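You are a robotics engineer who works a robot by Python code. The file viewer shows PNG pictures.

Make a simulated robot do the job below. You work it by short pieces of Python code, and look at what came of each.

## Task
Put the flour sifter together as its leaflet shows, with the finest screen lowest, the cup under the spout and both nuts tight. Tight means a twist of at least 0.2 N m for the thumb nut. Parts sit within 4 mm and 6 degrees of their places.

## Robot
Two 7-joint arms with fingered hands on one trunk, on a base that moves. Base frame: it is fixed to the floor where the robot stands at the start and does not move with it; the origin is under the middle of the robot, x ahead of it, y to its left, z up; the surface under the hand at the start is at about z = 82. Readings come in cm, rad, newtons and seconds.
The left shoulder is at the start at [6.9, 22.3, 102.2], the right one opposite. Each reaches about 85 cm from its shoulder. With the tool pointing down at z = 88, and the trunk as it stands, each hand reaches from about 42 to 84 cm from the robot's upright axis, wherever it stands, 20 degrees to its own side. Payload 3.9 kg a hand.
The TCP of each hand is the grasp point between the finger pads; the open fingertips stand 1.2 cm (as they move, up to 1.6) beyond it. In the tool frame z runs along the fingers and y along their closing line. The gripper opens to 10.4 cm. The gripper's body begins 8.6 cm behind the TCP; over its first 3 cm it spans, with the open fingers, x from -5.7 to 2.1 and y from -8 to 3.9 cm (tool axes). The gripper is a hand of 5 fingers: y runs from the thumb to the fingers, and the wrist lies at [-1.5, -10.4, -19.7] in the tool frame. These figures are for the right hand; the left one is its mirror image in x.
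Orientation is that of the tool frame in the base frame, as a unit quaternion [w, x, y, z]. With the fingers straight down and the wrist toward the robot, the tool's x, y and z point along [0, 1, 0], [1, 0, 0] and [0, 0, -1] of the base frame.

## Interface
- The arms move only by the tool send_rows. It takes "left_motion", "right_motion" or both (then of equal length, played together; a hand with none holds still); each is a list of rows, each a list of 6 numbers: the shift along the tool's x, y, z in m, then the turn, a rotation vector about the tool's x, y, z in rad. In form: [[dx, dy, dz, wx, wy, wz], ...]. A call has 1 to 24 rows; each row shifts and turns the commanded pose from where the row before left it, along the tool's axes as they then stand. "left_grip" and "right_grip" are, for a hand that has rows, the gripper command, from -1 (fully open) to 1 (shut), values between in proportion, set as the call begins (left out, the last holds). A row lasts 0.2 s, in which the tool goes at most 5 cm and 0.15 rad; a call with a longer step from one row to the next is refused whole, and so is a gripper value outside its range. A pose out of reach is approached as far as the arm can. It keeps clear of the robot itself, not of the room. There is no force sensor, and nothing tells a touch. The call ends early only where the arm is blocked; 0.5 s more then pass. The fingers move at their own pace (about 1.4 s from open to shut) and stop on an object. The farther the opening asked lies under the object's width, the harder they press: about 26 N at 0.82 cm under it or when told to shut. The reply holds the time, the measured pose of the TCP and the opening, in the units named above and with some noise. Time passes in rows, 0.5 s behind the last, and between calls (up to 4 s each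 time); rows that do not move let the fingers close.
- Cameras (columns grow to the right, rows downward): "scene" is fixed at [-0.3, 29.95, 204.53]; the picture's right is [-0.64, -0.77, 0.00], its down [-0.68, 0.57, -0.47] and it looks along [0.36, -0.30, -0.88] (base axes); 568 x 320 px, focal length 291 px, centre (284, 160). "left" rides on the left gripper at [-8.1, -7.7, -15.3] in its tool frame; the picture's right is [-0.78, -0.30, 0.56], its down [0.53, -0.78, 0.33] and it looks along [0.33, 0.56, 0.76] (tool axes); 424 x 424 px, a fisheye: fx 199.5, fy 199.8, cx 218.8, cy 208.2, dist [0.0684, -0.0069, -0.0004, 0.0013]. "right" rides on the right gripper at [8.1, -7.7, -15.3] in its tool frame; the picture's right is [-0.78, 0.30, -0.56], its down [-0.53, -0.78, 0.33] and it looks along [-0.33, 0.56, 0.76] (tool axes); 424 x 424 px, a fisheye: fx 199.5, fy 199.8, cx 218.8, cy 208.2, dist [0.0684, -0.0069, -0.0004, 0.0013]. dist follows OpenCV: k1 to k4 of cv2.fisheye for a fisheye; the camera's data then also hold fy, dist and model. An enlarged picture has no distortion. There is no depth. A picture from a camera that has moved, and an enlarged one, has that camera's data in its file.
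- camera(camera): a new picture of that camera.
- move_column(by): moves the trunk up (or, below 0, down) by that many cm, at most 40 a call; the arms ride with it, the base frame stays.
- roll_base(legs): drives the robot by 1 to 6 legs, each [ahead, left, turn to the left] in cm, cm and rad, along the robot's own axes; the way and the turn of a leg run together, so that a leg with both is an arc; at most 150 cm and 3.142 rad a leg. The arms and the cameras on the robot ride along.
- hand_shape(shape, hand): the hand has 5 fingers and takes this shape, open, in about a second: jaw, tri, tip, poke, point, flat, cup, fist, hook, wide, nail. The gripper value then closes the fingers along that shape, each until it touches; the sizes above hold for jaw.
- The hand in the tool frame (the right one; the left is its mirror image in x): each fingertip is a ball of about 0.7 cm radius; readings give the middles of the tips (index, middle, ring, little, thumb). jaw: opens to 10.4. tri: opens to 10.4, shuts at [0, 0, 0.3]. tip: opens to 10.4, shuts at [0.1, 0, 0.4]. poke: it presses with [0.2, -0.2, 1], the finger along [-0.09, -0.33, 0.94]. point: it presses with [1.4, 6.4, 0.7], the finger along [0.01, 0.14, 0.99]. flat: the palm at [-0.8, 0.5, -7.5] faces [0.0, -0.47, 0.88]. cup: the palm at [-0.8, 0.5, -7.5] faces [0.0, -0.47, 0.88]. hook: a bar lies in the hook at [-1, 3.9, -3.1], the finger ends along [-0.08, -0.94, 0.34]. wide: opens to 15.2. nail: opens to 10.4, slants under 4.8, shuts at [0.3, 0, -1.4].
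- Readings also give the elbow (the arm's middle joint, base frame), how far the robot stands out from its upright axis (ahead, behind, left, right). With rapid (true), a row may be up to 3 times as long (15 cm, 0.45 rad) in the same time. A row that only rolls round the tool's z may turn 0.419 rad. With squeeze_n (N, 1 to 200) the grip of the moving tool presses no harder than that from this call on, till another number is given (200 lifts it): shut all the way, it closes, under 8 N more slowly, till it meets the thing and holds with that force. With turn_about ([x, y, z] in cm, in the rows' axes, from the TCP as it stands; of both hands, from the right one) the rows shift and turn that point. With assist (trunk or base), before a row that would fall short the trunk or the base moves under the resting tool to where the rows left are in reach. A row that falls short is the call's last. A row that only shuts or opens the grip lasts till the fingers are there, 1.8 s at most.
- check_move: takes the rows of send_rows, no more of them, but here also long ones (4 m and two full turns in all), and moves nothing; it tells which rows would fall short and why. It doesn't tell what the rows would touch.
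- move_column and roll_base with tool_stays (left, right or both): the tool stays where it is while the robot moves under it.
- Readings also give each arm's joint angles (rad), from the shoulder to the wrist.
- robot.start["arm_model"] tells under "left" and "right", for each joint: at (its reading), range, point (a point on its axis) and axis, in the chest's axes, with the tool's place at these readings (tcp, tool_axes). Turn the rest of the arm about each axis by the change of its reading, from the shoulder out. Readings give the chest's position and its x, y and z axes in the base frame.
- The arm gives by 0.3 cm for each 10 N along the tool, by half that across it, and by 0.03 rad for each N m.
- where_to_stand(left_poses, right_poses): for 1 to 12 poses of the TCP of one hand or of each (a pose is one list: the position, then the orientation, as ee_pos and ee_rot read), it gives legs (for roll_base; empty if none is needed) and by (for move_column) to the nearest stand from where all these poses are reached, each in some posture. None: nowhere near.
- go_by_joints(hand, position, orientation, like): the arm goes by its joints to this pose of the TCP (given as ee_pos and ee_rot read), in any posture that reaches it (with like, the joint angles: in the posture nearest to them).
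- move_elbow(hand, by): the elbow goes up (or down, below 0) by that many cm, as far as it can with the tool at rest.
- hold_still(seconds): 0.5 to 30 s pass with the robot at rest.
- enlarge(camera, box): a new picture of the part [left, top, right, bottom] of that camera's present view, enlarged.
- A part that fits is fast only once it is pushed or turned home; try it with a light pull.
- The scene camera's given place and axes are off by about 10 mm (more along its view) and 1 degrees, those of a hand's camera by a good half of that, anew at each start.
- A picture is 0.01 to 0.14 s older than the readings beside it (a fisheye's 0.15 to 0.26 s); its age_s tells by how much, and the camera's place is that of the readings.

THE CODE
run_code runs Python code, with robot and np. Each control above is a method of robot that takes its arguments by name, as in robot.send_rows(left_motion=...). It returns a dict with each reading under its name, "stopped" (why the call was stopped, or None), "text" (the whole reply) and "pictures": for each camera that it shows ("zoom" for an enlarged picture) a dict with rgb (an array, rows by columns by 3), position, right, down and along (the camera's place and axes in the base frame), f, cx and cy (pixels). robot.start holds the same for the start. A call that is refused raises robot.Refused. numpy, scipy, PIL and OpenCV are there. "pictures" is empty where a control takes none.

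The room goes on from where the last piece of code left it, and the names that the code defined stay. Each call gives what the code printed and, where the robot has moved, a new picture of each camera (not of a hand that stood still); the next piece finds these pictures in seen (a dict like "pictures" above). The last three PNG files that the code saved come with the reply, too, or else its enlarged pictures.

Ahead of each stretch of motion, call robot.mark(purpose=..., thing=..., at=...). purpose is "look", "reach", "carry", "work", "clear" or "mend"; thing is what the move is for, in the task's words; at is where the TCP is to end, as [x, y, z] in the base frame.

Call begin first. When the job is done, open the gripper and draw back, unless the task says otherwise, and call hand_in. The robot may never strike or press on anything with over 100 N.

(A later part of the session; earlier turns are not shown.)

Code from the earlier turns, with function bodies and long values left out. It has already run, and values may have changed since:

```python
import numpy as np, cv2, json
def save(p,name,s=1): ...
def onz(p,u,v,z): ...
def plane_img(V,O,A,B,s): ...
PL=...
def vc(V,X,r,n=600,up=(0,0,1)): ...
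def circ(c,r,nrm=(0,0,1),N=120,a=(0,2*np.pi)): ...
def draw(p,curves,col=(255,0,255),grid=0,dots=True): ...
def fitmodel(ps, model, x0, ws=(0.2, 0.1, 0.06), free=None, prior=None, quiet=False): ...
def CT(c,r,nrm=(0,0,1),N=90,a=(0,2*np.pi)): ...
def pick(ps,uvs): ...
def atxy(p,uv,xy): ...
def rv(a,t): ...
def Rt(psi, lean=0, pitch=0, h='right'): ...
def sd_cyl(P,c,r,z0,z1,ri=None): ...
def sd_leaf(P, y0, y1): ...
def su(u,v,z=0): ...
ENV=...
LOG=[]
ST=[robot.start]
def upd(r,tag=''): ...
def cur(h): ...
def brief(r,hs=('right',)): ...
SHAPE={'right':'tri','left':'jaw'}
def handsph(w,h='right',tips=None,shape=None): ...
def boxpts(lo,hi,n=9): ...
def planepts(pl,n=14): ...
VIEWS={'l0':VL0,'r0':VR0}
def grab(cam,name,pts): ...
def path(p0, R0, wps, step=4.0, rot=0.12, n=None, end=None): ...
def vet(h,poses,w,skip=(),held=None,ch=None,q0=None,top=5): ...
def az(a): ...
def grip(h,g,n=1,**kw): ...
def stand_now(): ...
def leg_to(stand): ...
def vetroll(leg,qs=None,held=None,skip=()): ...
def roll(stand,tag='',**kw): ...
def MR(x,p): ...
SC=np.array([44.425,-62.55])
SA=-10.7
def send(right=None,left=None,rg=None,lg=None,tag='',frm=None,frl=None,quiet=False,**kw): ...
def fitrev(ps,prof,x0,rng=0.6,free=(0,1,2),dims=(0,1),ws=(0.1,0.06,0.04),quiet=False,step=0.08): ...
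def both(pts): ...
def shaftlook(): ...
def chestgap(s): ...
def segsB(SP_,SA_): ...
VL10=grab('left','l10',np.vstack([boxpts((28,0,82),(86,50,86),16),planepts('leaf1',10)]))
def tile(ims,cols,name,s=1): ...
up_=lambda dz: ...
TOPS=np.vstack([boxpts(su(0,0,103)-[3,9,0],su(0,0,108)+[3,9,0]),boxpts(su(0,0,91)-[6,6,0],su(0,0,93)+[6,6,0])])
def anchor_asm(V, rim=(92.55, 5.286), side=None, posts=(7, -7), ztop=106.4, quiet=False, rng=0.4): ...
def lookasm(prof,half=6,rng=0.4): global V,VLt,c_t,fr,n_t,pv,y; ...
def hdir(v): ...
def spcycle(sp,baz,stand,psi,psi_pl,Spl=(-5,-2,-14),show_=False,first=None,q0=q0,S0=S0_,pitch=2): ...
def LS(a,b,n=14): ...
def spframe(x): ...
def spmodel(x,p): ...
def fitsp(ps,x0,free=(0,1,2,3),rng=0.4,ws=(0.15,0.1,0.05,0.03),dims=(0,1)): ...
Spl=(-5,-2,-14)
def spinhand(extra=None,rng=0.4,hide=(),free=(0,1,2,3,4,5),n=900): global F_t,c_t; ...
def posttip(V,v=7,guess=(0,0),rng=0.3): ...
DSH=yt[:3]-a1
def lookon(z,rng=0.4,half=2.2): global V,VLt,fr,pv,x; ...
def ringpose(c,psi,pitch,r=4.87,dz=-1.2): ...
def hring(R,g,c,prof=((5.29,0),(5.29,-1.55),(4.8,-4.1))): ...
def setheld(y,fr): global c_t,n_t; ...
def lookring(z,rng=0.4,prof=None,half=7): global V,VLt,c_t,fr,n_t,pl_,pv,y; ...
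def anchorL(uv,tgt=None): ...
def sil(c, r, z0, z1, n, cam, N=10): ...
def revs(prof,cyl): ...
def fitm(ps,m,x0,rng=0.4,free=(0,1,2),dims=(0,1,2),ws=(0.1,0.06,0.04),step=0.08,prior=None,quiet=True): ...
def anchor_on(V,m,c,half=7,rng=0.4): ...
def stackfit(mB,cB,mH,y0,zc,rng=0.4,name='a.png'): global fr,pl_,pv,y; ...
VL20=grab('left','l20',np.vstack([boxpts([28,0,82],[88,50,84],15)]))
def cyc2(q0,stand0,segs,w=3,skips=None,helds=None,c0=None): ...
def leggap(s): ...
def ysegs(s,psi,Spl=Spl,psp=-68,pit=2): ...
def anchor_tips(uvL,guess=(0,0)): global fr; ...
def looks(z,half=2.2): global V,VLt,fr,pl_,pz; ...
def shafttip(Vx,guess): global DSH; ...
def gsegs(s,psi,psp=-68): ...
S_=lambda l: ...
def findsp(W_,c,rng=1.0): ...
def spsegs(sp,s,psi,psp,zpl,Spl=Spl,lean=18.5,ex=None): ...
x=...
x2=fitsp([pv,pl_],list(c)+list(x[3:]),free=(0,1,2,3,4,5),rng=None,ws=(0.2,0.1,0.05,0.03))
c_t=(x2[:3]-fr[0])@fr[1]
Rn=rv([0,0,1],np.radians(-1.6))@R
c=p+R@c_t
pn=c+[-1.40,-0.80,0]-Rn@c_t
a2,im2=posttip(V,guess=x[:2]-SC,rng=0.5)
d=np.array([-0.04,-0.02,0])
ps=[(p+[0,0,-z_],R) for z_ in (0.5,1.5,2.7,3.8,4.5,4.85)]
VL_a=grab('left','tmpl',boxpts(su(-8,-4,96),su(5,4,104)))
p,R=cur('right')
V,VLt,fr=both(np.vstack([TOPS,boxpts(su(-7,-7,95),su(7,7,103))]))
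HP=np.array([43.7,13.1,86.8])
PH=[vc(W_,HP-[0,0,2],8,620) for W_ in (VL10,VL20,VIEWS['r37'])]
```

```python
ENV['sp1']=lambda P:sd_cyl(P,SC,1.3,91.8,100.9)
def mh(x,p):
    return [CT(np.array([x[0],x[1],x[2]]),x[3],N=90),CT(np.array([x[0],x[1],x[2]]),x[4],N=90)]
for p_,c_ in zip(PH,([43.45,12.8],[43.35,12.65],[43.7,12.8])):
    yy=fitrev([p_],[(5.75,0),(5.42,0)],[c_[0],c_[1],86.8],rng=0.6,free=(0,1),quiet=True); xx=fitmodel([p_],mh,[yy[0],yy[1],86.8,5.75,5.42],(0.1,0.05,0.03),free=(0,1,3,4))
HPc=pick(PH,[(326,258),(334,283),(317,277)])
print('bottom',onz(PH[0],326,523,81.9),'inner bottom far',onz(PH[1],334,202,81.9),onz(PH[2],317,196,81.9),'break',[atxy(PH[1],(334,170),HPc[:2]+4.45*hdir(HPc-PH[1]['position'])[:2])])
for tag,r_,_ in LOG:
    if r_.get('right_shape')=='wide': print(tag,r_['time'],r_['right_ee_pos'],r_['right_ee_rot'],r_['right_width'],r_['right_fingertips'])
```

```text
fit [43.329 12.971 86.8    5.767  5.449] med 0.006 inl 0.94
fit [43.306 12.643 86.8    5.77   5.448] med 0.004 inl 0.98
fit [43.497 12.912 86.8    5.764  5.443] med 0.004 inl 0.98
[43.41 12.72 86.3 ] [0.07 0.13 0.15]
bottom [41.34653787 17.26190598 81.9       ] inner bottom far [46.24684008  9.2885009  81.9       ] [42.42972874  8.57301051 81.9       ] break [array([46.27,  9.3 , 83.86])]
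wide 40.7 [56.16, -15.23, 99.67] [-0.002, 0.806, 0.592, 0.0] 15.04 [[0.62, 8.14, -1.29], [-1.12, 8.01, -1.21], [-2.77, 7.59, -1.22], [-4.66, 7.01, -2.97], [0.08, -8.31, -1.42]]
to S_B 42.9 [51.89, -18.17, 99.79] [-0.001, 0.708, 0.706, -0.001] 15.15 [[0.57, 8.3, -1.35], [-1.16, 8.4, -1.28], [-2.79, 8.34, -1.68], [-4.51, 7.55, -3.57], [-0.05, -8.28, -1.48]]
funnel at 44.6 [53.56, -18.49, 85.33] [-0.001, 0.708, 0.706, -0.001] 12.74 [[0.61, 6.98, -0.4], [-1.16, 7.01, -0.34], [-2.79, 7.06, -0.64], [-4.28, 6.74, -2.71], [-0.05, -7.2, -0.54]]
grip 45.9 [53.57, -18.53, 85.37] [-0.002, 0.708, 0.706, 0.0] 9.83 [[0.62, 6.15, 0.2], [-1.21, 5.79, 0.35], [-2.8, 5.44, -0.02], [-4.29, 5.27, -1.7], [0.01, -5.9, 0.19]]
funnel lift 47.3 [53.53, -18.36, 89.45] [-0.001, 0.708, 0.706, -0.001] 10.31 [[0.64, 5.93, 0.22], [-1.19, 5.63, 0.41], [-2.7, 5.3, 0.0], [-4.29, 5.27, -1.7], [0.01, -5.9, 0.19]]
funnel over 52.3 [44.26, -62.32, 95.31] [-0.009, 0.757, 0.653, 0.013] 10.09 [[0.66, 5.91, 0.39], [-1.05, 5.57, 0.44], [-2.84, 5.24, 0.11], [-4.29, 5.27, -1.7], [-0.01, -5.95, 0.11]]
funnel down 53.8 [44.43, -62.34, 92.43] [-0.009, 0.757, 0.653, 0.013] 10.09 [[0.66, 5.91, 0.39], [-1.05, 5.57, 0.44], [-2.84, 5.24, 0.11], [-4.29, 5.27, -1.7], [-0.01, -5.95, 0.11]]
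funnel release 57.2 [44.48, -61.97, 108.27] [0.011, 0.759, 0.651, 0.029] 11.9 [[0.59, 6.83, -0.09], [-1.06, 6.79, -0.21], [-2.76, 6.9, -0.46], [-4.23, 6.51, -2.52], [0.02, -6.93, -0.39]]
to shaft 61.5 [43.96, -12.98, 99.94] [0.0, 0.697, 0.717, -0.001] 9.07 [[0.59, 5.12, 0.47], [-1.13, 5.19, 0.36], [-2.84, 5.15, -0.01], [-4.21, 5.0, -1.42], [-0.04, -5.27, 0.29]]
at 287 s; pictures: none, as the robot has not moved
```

```python
import inspect
r=robot.camera(camera='scene'); from PIL import Image
p=r['pictures']['scene']; Image.fromarray(p['rgb']).resize((1704,960),Image.LANCZOS).save('s.png'); print(r['text'])
print(list(VIEWS.keys()))
```

```text
taken
['l0', 'r0', 'r1', 'l1', 's1', 'r2', 'l2', 'tmp', 'r3', 'r4', 'l3', 's2', 'tmpl', 'r5', 'l5', 'r6', 'r7', 'r8', 'l8', 'l10', 'r10', 'r11', 'tmps', 'r_top', 'r12', 'r13', 'r14', 'r15', 'r16', 'l16', 'r17', 'r18', 'r19', 'l20', 's3', 'l21', 'r22', 'r23', 'l23', 'r24', 'l24', 'r25', 'r26', 'r27', 'r28', 'r29', 'r30', 'r31', 'r32', 'r33', 'r34', 'r35', 'r36', 'r37', 'r38', 'r39', 'r40']
at 287 s; pictures: s.png
```

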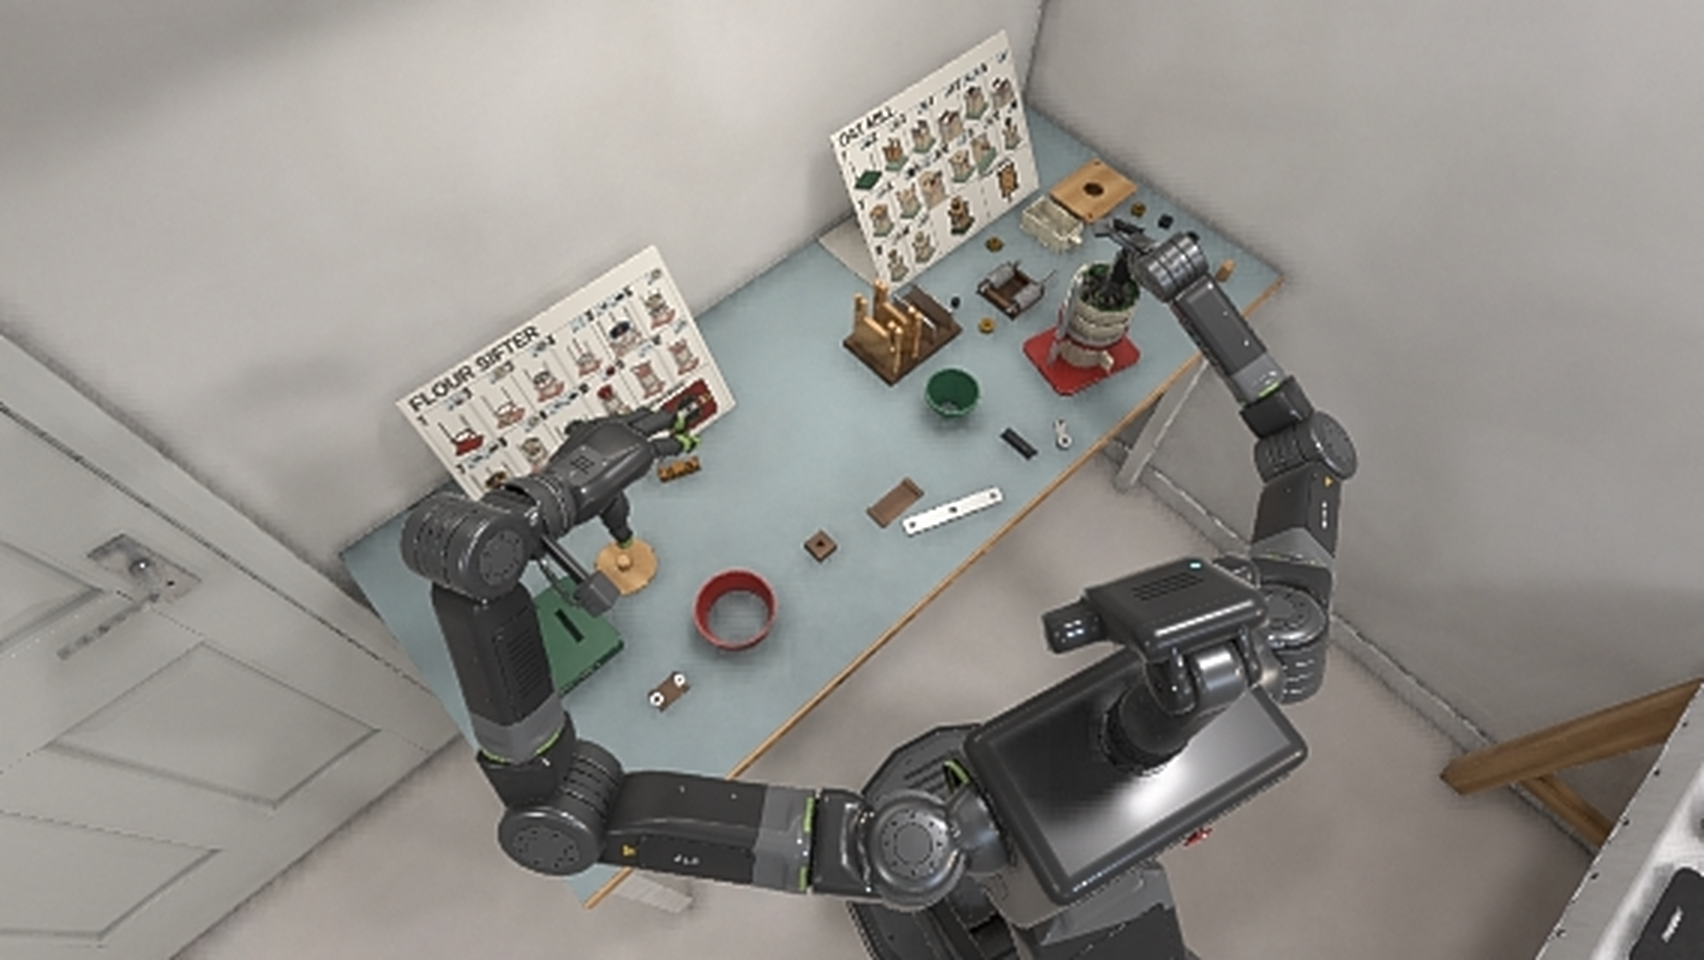

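```python
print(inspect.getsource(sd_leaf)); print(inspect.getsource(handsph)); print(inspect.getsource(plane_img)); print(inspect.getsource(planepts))
import os; print([f for f in os.listdir('.') if f.endswith('png')])
for k in ('s1','l1','r1','l0','r0','l2','r2'):
    V=VIEWS[k]; print(k,len(V.tiles()),np.round(V.tiles()[-1]['position'],1))
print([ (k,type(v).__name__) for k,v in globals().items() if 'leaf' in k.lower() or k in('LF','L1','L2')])
```

```text
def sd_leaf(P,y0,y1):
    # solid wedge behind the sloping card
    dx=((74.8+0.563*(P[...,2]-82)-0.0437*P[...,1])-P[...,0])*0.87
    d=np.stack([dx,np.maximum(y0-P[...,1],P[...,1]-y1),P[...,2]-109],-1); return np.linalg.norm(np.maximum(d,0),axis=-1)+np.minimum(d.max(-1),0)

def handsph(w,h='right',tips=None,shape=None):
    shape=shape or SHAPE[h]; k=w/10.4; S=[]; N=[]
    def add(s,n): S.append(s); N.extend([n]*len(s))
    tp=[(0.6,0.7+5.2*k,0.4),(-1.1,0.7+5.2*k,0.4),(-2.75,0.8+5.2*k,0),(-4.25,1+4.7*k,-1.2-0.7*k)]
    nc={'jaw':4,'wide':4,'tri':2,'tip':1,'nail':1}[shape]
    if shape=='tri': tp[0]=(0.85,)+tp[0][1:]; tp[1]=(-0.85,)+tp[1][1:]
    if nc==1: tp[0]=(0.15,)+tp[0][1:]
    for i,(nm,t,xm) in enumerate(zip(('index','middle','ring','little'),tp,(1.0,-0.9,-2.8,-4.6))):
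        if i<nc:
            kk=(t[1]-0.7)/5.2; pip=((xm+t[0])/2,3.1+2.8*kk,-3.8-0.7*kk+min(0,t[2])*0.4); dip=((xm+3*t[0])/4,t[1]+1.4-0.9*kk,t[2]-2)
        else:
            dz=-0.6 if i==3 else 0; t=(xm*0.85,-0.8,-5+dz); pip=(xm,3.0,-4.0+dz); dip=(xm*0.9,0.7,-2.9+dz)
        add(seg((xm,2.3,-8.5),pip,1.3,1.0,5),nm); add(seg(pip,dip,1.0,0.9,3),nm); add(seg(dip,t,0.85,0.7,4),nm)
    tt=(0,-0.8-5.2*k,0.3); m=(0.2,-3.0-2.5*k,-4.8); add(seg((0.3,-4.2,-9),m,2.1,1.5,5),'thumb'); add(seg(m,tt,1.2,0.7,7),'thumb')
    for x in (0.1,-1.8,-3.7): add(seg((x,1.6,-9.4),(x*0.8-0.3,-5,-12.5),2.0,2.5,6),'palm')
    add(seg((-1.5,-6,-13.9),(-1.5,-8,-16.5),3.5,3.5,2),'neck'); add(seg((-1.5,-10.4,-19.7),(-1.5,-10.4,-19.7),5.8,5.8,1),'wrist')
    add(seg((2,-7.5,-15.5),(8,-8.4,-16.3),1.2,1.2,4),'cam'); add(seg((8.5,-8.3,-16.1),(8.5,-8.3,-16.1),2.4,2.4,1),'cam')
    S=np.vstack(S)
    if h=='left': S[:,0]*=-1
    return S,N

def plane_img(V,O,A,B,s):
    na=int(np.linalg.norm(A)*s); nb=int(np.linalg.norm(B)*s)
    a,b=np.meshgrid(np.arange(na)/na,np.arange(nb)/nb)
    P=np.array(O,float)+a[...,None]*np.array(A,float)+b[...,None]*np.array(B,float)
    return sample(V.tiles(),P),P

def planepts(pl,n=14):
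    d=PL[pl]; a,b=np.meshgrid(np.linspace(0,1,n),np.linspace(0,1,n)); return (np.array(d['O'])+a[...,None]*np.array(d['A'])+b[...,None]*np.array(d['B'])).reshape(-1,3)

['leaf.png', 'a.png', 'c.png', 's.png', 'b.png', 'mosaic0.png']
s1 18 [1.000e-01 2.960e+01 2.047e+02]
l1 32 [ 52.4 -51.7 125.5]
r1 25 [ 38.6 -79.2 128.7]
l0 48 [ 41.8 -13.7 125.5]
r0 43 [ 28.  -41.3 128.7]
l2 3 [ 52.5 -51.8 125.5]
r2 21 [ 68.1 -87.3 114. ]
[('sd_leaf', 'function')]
at 287 s; pictures: none, as the robot has not moved
```

View leaf.png

```text
The path leaf.png is not an absolute path, it should start with `/`. Maybe you meant /leaf.png?
```

```python
print(PL)
im=np.array(Image.open('leaf.png').convert('RGB')); print(im.shape); save(im,'a.png')
```

```text
{'leaf1': {'O': (87.9, 35, 108), 'A': (1.9, -44, 0), 'B': (-14.6, 0, -26), 's': 22}, 'leaf2': {'O': (91.3, -42, 108), 'A': (1.9, -44, 0), 'B': (-14.6, 0, -26), 's': 22}, 'table': {'O': (95, 55, 82), 'A': (0, -160, 0), 'B': (-70, 0, 0), 's': 14}}
(1500, 1560, 3)
at 287 s; pictures: a.png
```

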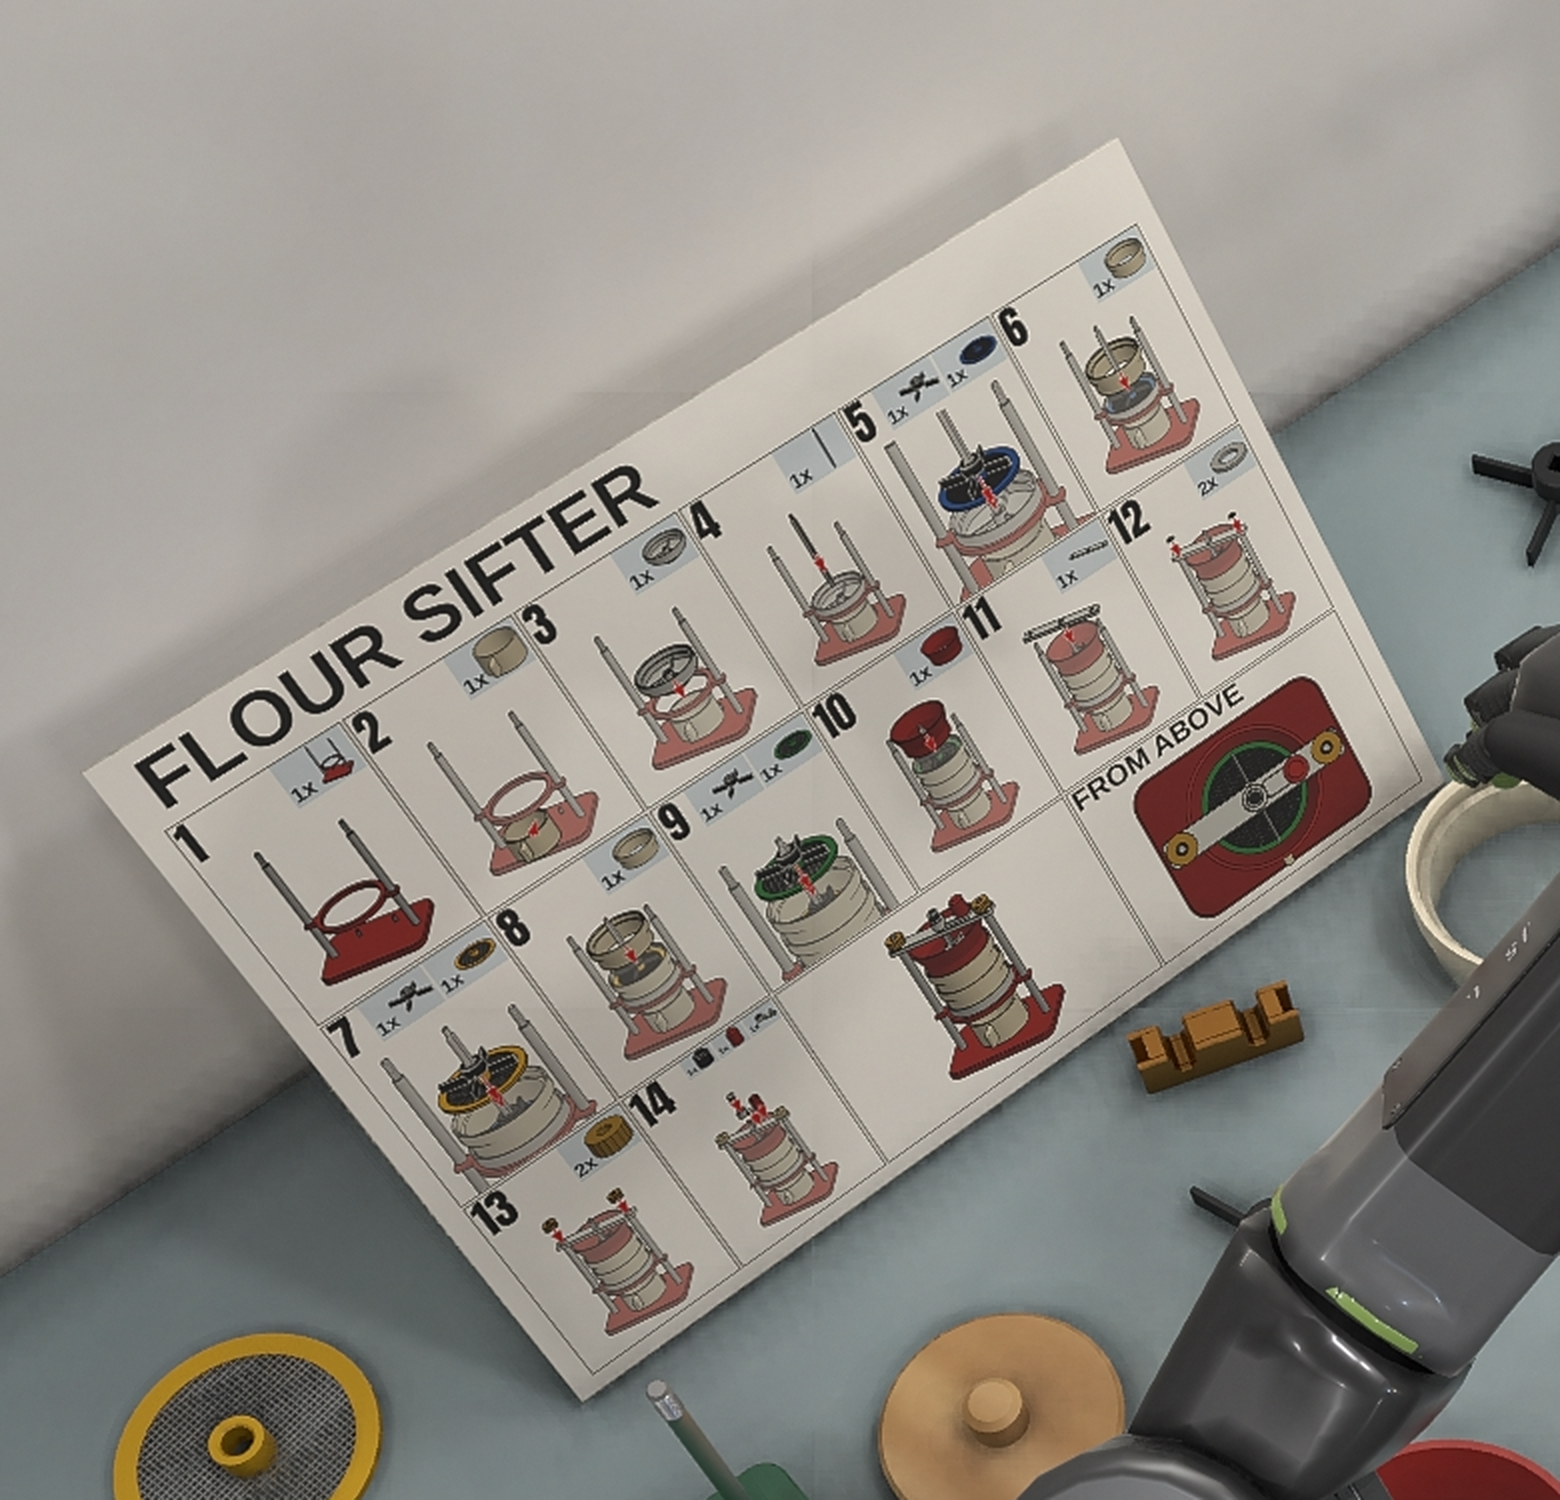

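```python
for t_,r_ in [(l[0],l[1]) if isinstance(l,(list,tuple)) else (None,l) for l in LOG][:0]: pass
print(type(LOG[-1]), (LOG[-1].keys() if isinstance(LOG[-1],dict) else [type(a) for a in LOG[-1]]))
p,R=cur('right'); print(p, ST[0]['right_joint angles'])
exitw=[(p+[-0.6,0,3],R),(p+[-2,0,9],R),(p+[-1,5,11.5],Rt(-60,18.5,5))]
HP=np.array([43.4,12.8,86.75])
SHAPE['right']='wide'
def hsegs(s,psi,pit=0,psp=SA,Spl=Spl,ex=None):
    Rg=Rt(psi,0,pit); g=HP+[0,0,-1.0]+Rg@[0.4,0,0]; Rpl=Rt(psp,0,pit); o=az(s[2]-40)
    return [('move',ex or exitw),('roll',s),('move',[(g+o*3+[0,0,12],Rt(psi,3,pit+2)),(g+[0,0,5],Rg),(g,Rg)]),
          ('for',(Spl,[(g+[0,0,5],Rg),(g+o*4+[0,0,16],Rg),(su(-1,0,114.5),Rpl)],2)),('roll',Spl),('move',[(su(0,0,112),Rpl),(su(0,0,102.4),Rpl)])]
res=[]
for s in [(-5,0,10),(-5,0,20),(-5,0,30),(-5,2,40),(-7,8,20),(-7,8,30),(-9,14,20),(-5,6,50),(-7,6,35)]:
    for dpsi in (-20,0,20,40):
        for Sp in (Spl,):
            o=cyc2(ST[0]['right_joint angles'],stand_now(),hsegs(s,s[2]+dpsi,Spl=Sp),w=12.7,skips={0:'all',2:('hopper',),3:('hopper',),5:('ring1','sp1')})
            res.append((s,dpsi,o[:3])); print(s,dpsi,o[:3],round(leggap(s),1))
SHAPE['right']='tip'
```

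```text
<class 'tuple'> [<class 'str'>, <class 'dict'>, <class 'dict'>]
[ 44.52 -62.27 100.36] [1.11, 0.941, -0.668, 1.398, 0.658, -1.422, 1.229]
(-5, 0, 10) -20 (np.float64(0.04313044928271981), (-9,), 26) 28.9
(-5, 0, 10) 0 (np.float64(0.16), (2.7, 'shaft', 'palm', 5), 54) 28.9
(-5, 0, 10) 20 (np.float64(0.25), (2.7, 'shaft', 'palm', 5), 54) 28.9
(-5, 0, 10) 40 (np.float64(0.32), (2.7, 'shaft', 'palm', 5), 53) 28.9
(-5, 0, 20) -20 (np.float64(0.07660130461631276), (-9,), 23) 28.9
(-5, 0, 20) 0 (np.float64(0.21), (2.7, 'shaft', 'palm', 5), 48) 28.9
(-5, 0, 20) 20 (np.float64(0.29), (2.7, 'shaft', 'palm', 5), 48) 28.9
(-5, 0, 20) 40 (np.float64(0.35), (2.7, 'shaft', 'palm', 5), 50) 28.9
(-5, 0, 30) -20 (np.float64(0.05168530413961503), (-9,), 36) 28.9
(-5, 0, 30) 0 (np.float64(0.26), (2.7, 'shaft', 'palm', 5), 42) 28.9
(-5, 0, 30) 20 (np.float64(0.33), (2.7, 'shaft', 'palm', 5), 44) 28.9
(-5, 0, 30) 40 (np.float64(0.36), (2.7, 'shaft', 'palm', 5), 47) 28.9
(-5, 2, 40) -20 (np.float64(0.12), (2.7, 'shaft', 'palm', 5), 38) 27.3
(-5, 2, 40) 0 (np.float64(0.3), (2.7, 'shaft', 'palm', 5), 39) 27.3
(-5, 2, 40) 20 (np.float64(0.35), (2.7, 'shaft', 'palm', 5), 42) 27.3
(-5, 2, 40) 40 (np.float64(0.36), (2.7, 'shaft', 'palm', 5), 45) 27.3
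(-7, 8, 20) -20 (np.float64(0.06311570447405956), (-9,), 36) 23.9
(-7, 8, 20) 0 (np.float64(0.26), (2.7, 'shaft', 'palm', 5), 42) 23.9
(-7, 8, 20) 20 (np.float64(0.33), (2.7, 'shaft', 'palm', 5), 44) 23.9
(-7, 8, 20) 40 (np.float64(0.36), (2.7, 'shaft', 'palm', 5), 47) 23.9
(-7, 8, 30) -20 (np.float64(0.11), (2.7, 'shaft', 'palm', 5), 38) 23.9
(-7, 8, 30) 0 (np.float64(0.31), (2.7, 'shaft', 'palm', 5), 39) 23.9
(-7, 8, 30) 20 (np.float64(0.36), (2.7, 'shaft', 'palm', 5), 42) 23.9
(-7, 8, 30) 40 (np.float64(0.36), (2.7, 'shaft', 'palm', 5), 45) 23.9
(-9, 14, 20) -20 (np.float64(0.13), (2.7, 'shaft', 'palm', 5), 39) 21.2
(-9, 14, 20) 0 (np.float64(0.32), (2.7, 'shaft', 'palm', 5), 39) 21.2
(-9, 14, 20) 20 (np.float64(0.36), (2.7, 'shaft', 'palm', 5), 42) 21.2
(-9, 14, 20) 40 (np.float64(0.36), (2.7, 'shaft', 'palm', 5), 45) 21.2
(-5, 6, 50) -20 (np.float64(0.08040764597199512), (-9,), 18) 24.1
(-5, 6, 50) 0 (np.float64(0.12), (2.7, 'shaft', 'palm', 5), 39) 24.1
(-5, 6, 50) 20 (np.float64(0.21), (2.7, 'shaft', 'palm', 5), 42) 24.1
(-5, 6, 50) 40 (np.float64(0.33), (2.7, 'shaft', 'palm', 5), 45) 24.1
(-7, 6, 35) -20 (np.float64(0.15), (2.7, 'shaft', 'palm', 5), 38) 25.4
(-7, 6, 35) 0 (np.float64(0.33), (2.7, 'shaft', 'palm', 5), 39) 25.4
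(-7, 6, 35) 20 (np.float64(0.36), (2.7, 'shaft', 'palm', 5), 42) 25.4
(-7, 6, 35) 40 (np.float64(0.36), (2.7, 'shaft', 'palm', 5), 45) 25.4
at 287 s; pictures: none, as the robot has not moved
```

```python
p,R=cur('right')
exitw=[(p+[-0.6,0,3],R),(p+[-2,0,9],R),(p+[-1,5,12.5],Rt(-52,15,4))]
ps=path(p,R,exitw); q=vet('right',ps,3.9,skip=('table',))
Sh=(-5,-1,35)
SHAPE['right']='wide'; print(cyc2(ST[0]['right_joint angles'],stand_now(),hsegs(Sh,45),w=12.7,skips={0:'all',2:('hopper',),3:('hopper',),5:('ring1','sp1')})[:3]); SHAPE['right']='tip'
r=send(right=ps,tag='exit sp3')
V,VLt,fr=both(boxpts(su(-7,-8,92),su(7,8,108)))
tile([vc(V,su(0,0,100),8,700),vc(VLt,su(0,0,100),9,700)],2,'a.png')
```

```text
rows 7 margin 0.37 (row 6 j6) dq 0.08 q [1.37, 0.91, -0.66, 1.45, 0.78, -1.64, 0.96] sw 52 elb [7.0, -53.0, 112.0] [(0.3, 'shaft', 'middle', 0), (0.4, 'sp1', 'index', 0), (1.6, 'postR', 'ring', 0), (1.7, 'ring1', 'thumb', 0), (3.3, 'postL', 'thumb', 0)]
(np.float64(0.33), (2.7, 'shaft', 'palm', 5), 41)
t 289.1 stopped None base [-4.72, -2.23, -0.224] chest [-6.26, -2.04, 116.09]
  right [43.32, -57.26, 113.08] [-0.008, 0.938, 0.317, 0.138] w 3.81 q [1.37, 0.92, -0.66, 1.48, 0.79, -1.65, 0.97] elb [7.0, -53.97, 112.31] sw 52
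  err right [-0.2   0.01  0.22] [-0.04 -0.43 -0.16]
at 289 s; pictures: scene, right, a.png
```

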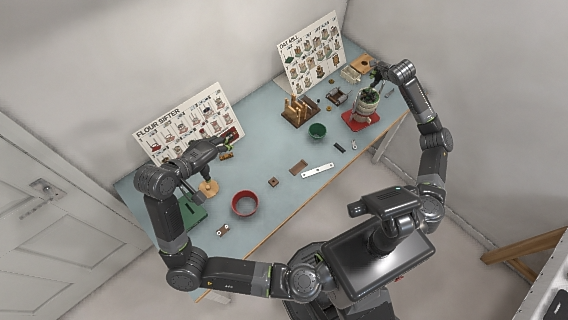

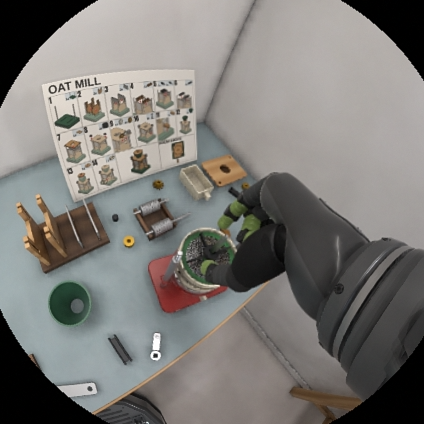

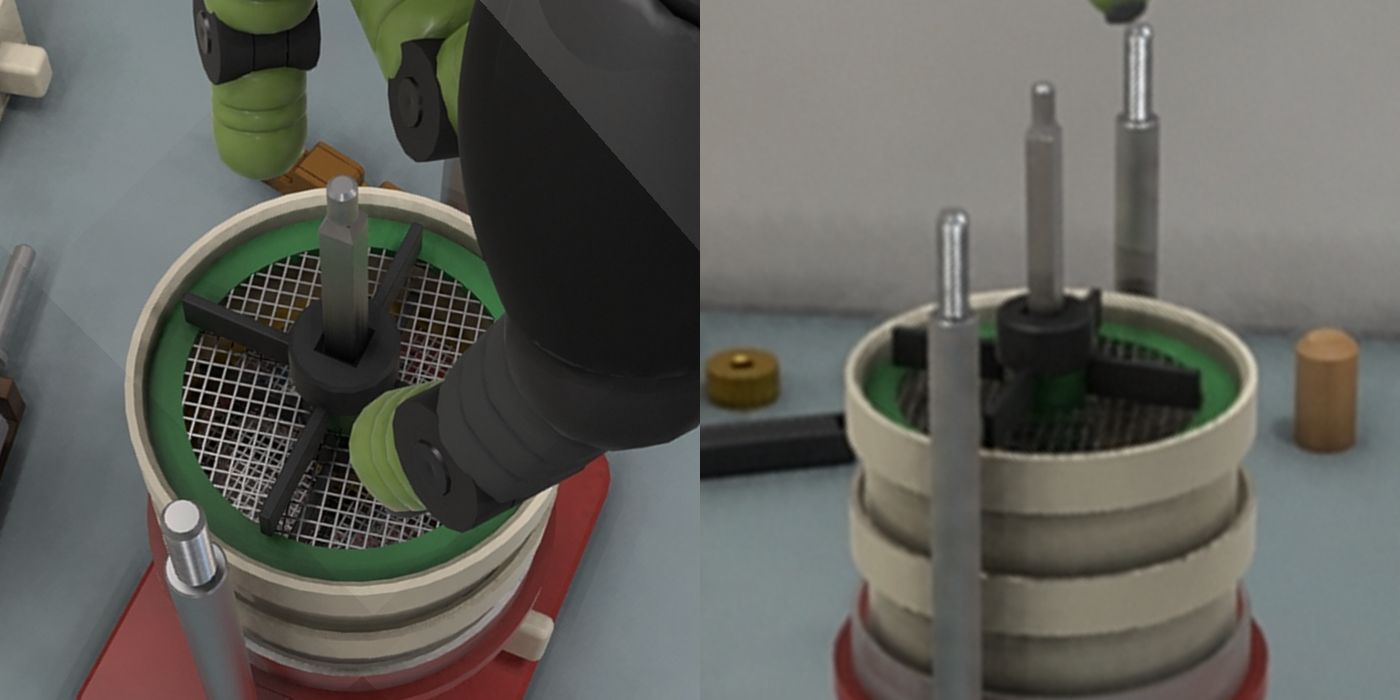

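```python
pts=np.vstack([boxpts((30,-52,82),(39,-43,85),4),boxpts((57,-57,82),(70,-51,85),4),boxpts((31,-34,82),(39,-20,84),4),boxpts((58,-100,82),(64,-94,85),3)])
V=grab('right','r41',pts); VL=grab('left','l41',pts); VS=grab('scene','s41',np.vstack([pts,boxpts((31,-34,82),(40,-14,84),4),boxpts((38,22,82),(46,47,86),4)]))
ims=[vc(V,(35,-47.5,82.8),4,460),vc(V,(59.3,-54,82.8),2.5,460),vc(V,(66.9,-53.4,82.8),2.5,460),vc(V,(34,-29,82.5),5,460),
     vc(VL,(35,-47.5,82.8),4,460),vc(VL,(59.3,-54,82.8),2.5,460),vc(VL,(66.9,-53.4,82.8),2.5,460),vc(VL,(35.7,-24,82.5),9,460),
     vc(VS,(35,-47.5,82.8),4,460),vc(VS,(59.3,-54,82.8),2.5,460),vc(VS,(66.9,-53.4,82.8),2.5,460),vc(VS,(35.7,-24,82.5),9,460)]
tile([draw(i,[],grid=50) for i in ims],4,'a.png')
```

```text
at 289 s; pictures: a.png
```

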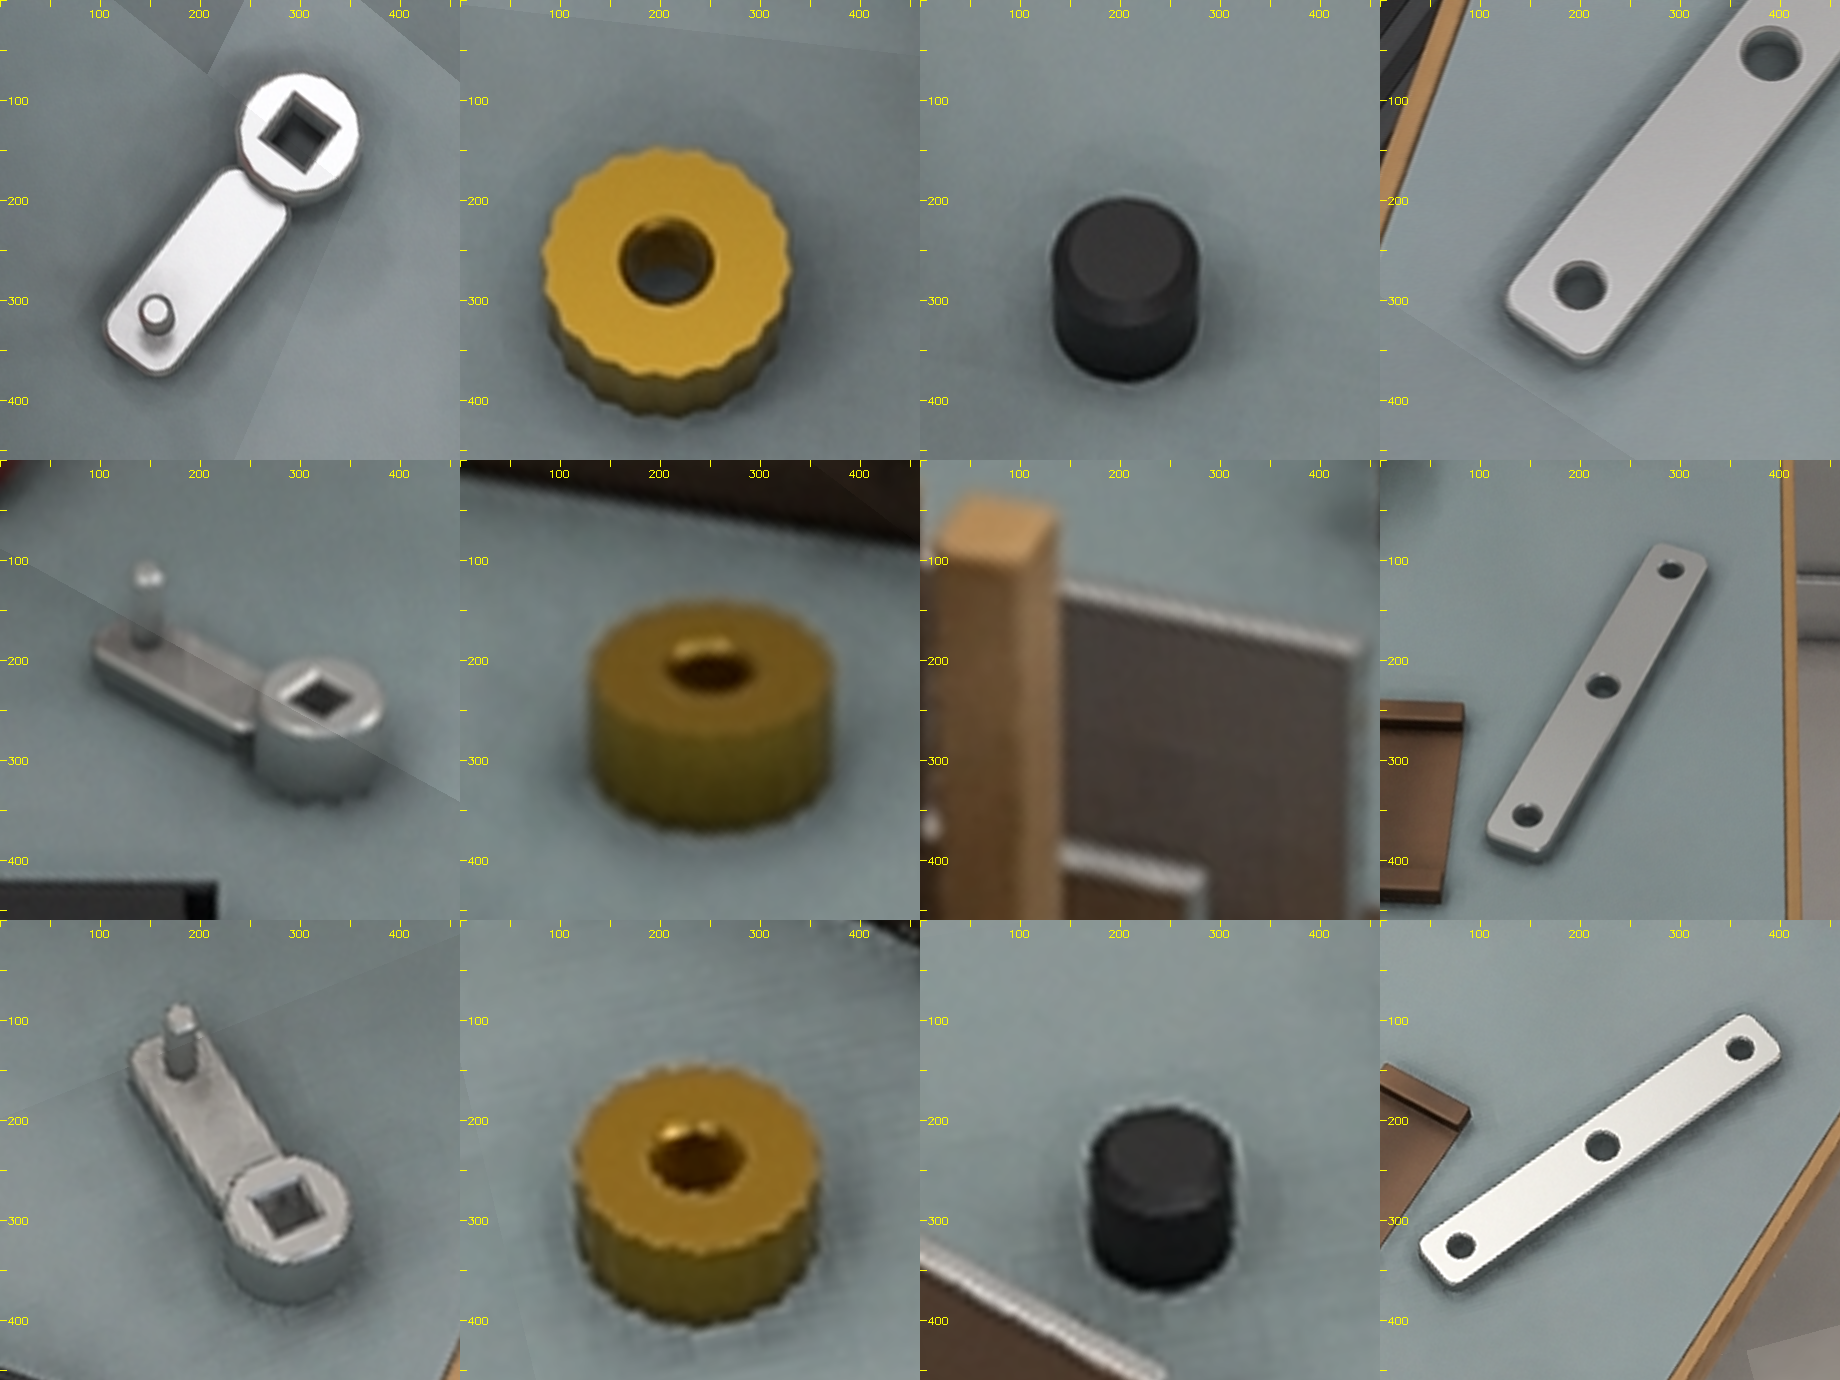

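```python
robot.mark(purpose='reach',thing='hopper',at=[43.7,12.5,85.8])
r=upd(robot.hand_shape(shape='wide',hand='right'),'wide'); SHAPE['right']='wide'; brief(r); print(r['right_fingertips'])
vetroll(leg_to(Sh))
r=roll(Sh,'to hopper')
p,R=cur('right'); Rg=Rt(45,0,0); g=HP+[0,0,-1.0]+Rg@[0.4,0,0]
ps=path(p,R,[(g+az(-5)*3+[0,0,13],Rt(42,3,2)),(g+[0,0,6],Rg)]); vet('right',ps,14)
```

```text
t 290.0 stopped None base [-4.72, -2.23, -0.224] chest [-6.26, -2.05, 116.09]
  right [43.3, -57.29, 113.06] [-0.008, 0.938, 0.317, 0.138] w 14.64 q [1.37, 0.92, -0.66, 1.48, 0.79, -1.65, 0.97] elb [7.0, -53.97, 112.31] sw 52
[[0.55, 8.08, -1.21], [-1.1, 7.82, -1.03], [-2.8, 7.48, -1.19], [-4.61, 6.79, -2.8], [-0.09, -8.18, -1.16]]
  roll [-0.04, 1.3, 0.83] chest gap 11.6 [(5.9, 'shaft', 'right', 'ring', 0), (7.4, 'postR', 'right', 'ring', 0), (8.9, 'postL', 'right', 'middle', 1), (11.8, 'sp1', 'right', 'ring', 0)]
t 292.7 stopped None base [-5.05, -1.37, 0.613] chest [-6.22, -1.86, 116.02]
  stand [-5.05 -1.37 35.12] right [68.08, -2.63, 113.0] w 15.14
  rows 12 margin 0.31 (row 3 j6) dq 0.10 q [0.98, 0.78, -0.94, 2.07, 0.74, -1.48, 0.86] sw 65 elb [39.0, -24.0, 102.0] [(3.8, 'hopper', 'middle', 11), (8.6, 'table', 'index', 11), (9.3, 'disc', 'ring', 11), (11.1, 'oatbase', 'index', 11), (11.2, 'gfun', 'elbow', 11)]
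at 293 s; pictures: scene, right, left
```

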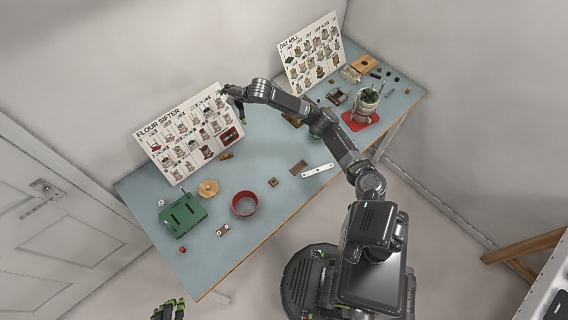

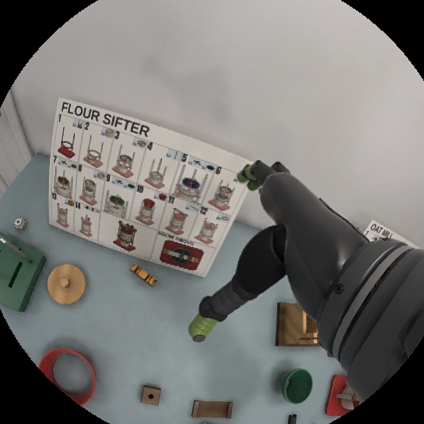

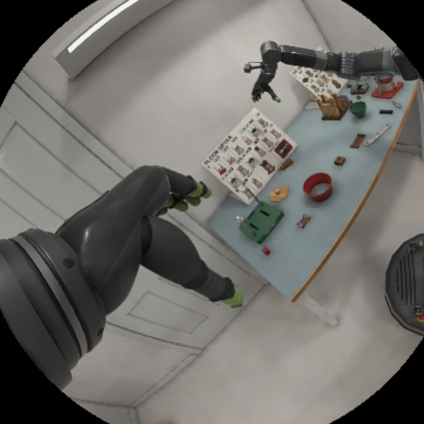

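```python
V=grab('right','r42',planepts('leaf1',20))
d=PL['leaf1']; im,P=plane_img(V,d['O'],d['A'],d['B'],42); print(im.shape); save(im,'a.png')
```

```text
(1252, 1849, 3)
at 293 s; pictures: a.png
```

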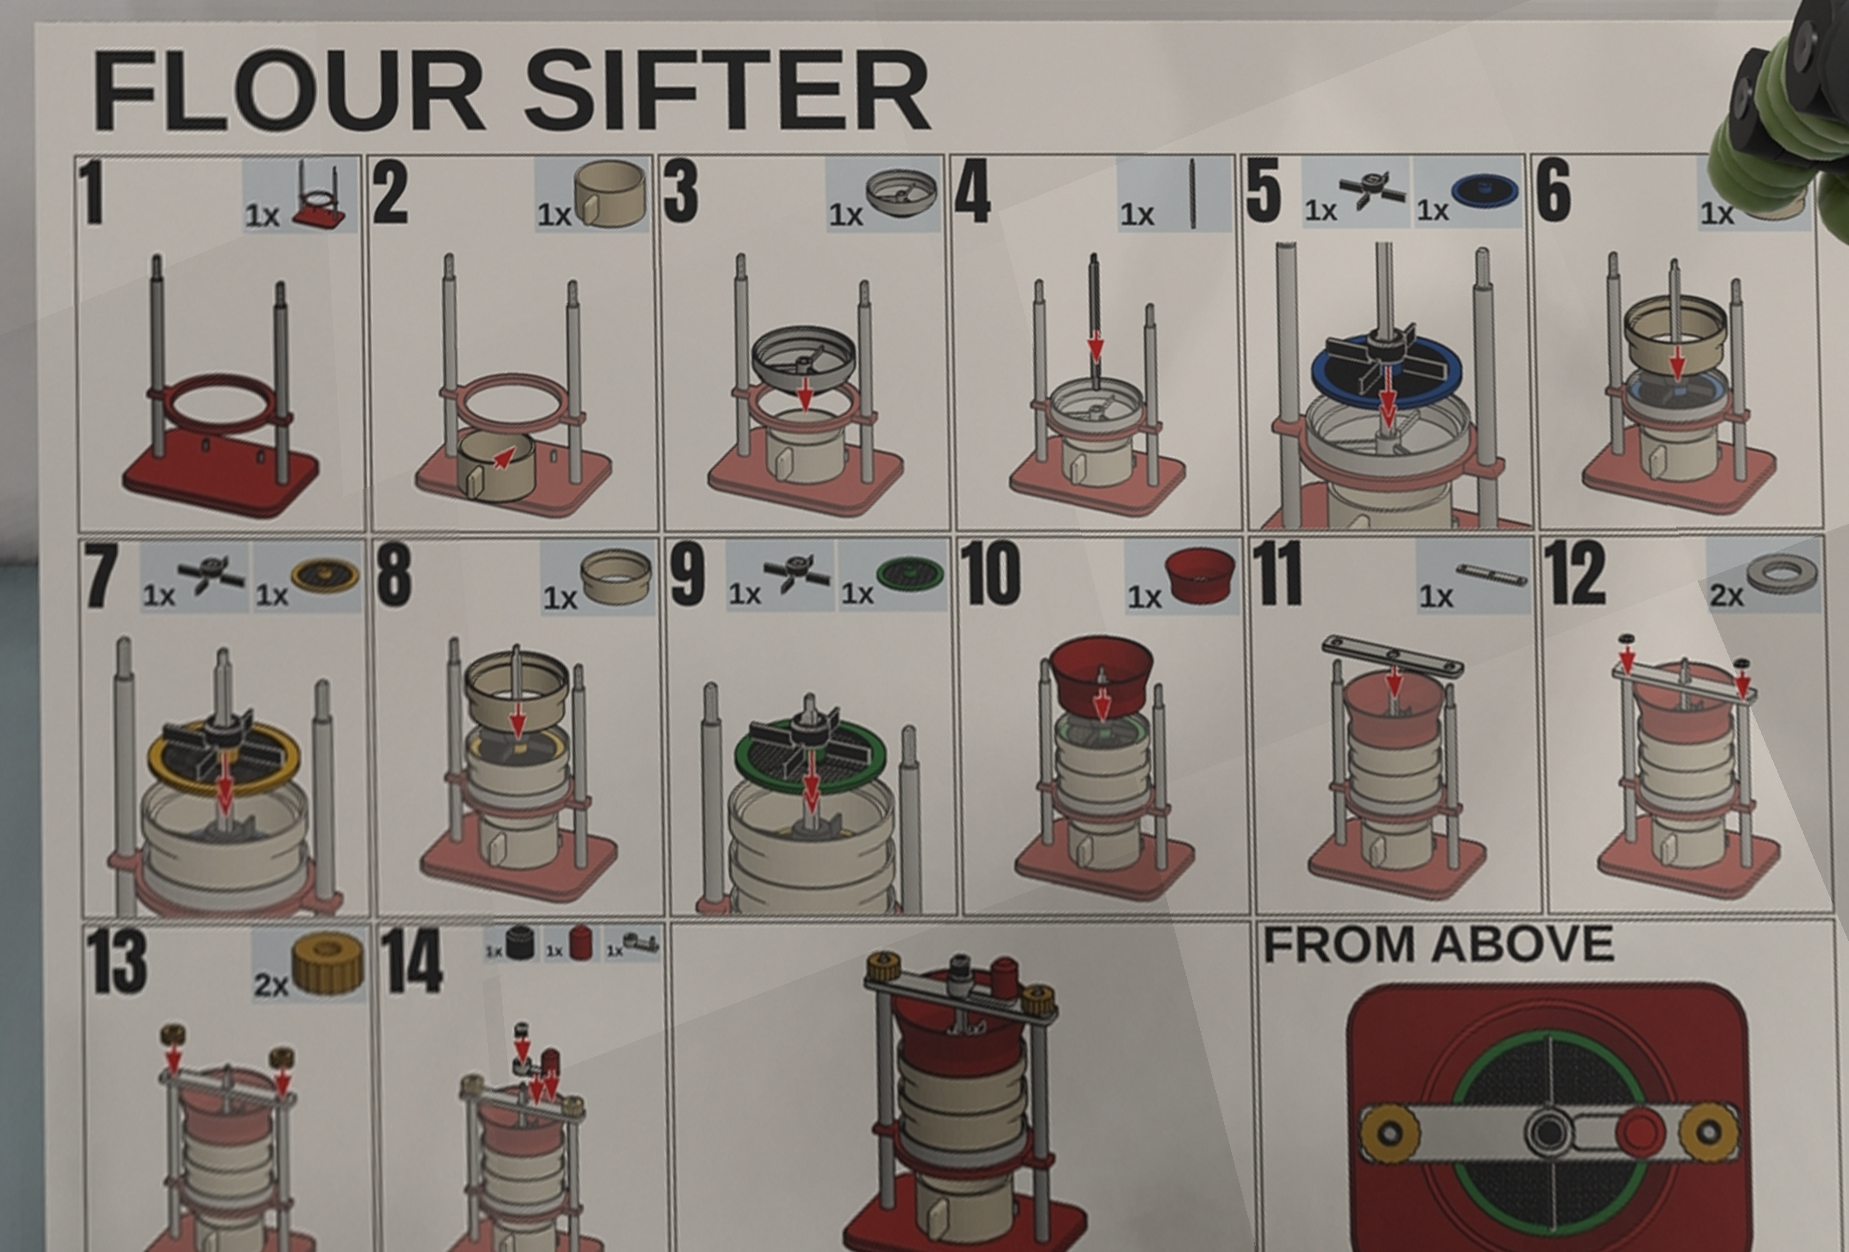

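```python
def lp(u,v): return np.array(d['O'])+u/1849*np.array(d['A'])+v/1252*np.array(d['B'])
def lcrop(u0,v0,u1,v1,s=130):
    O=lp(u0,v0); A=lp(u1,v0)-O; B=lp(u0,v1)-O
    a,b=np.meshgrid(np.linspace(0,1,8),np.linspace(0,1,8)); Vx=grab('right','tmp',(O+a[...,None]*A+b[...,None]*B).reshape(-1,3))
    return plane_img(Vx,O,A,B,s)[0]
tile([lcrop(830,930,1110,1130),lcrop(400,920,680,1130),lcrop(1340,1020,1760,1230,85),lcrop(100,920,380,1130)],2,'a.png')
```

```text
at 293 s; pictures: a.png
```

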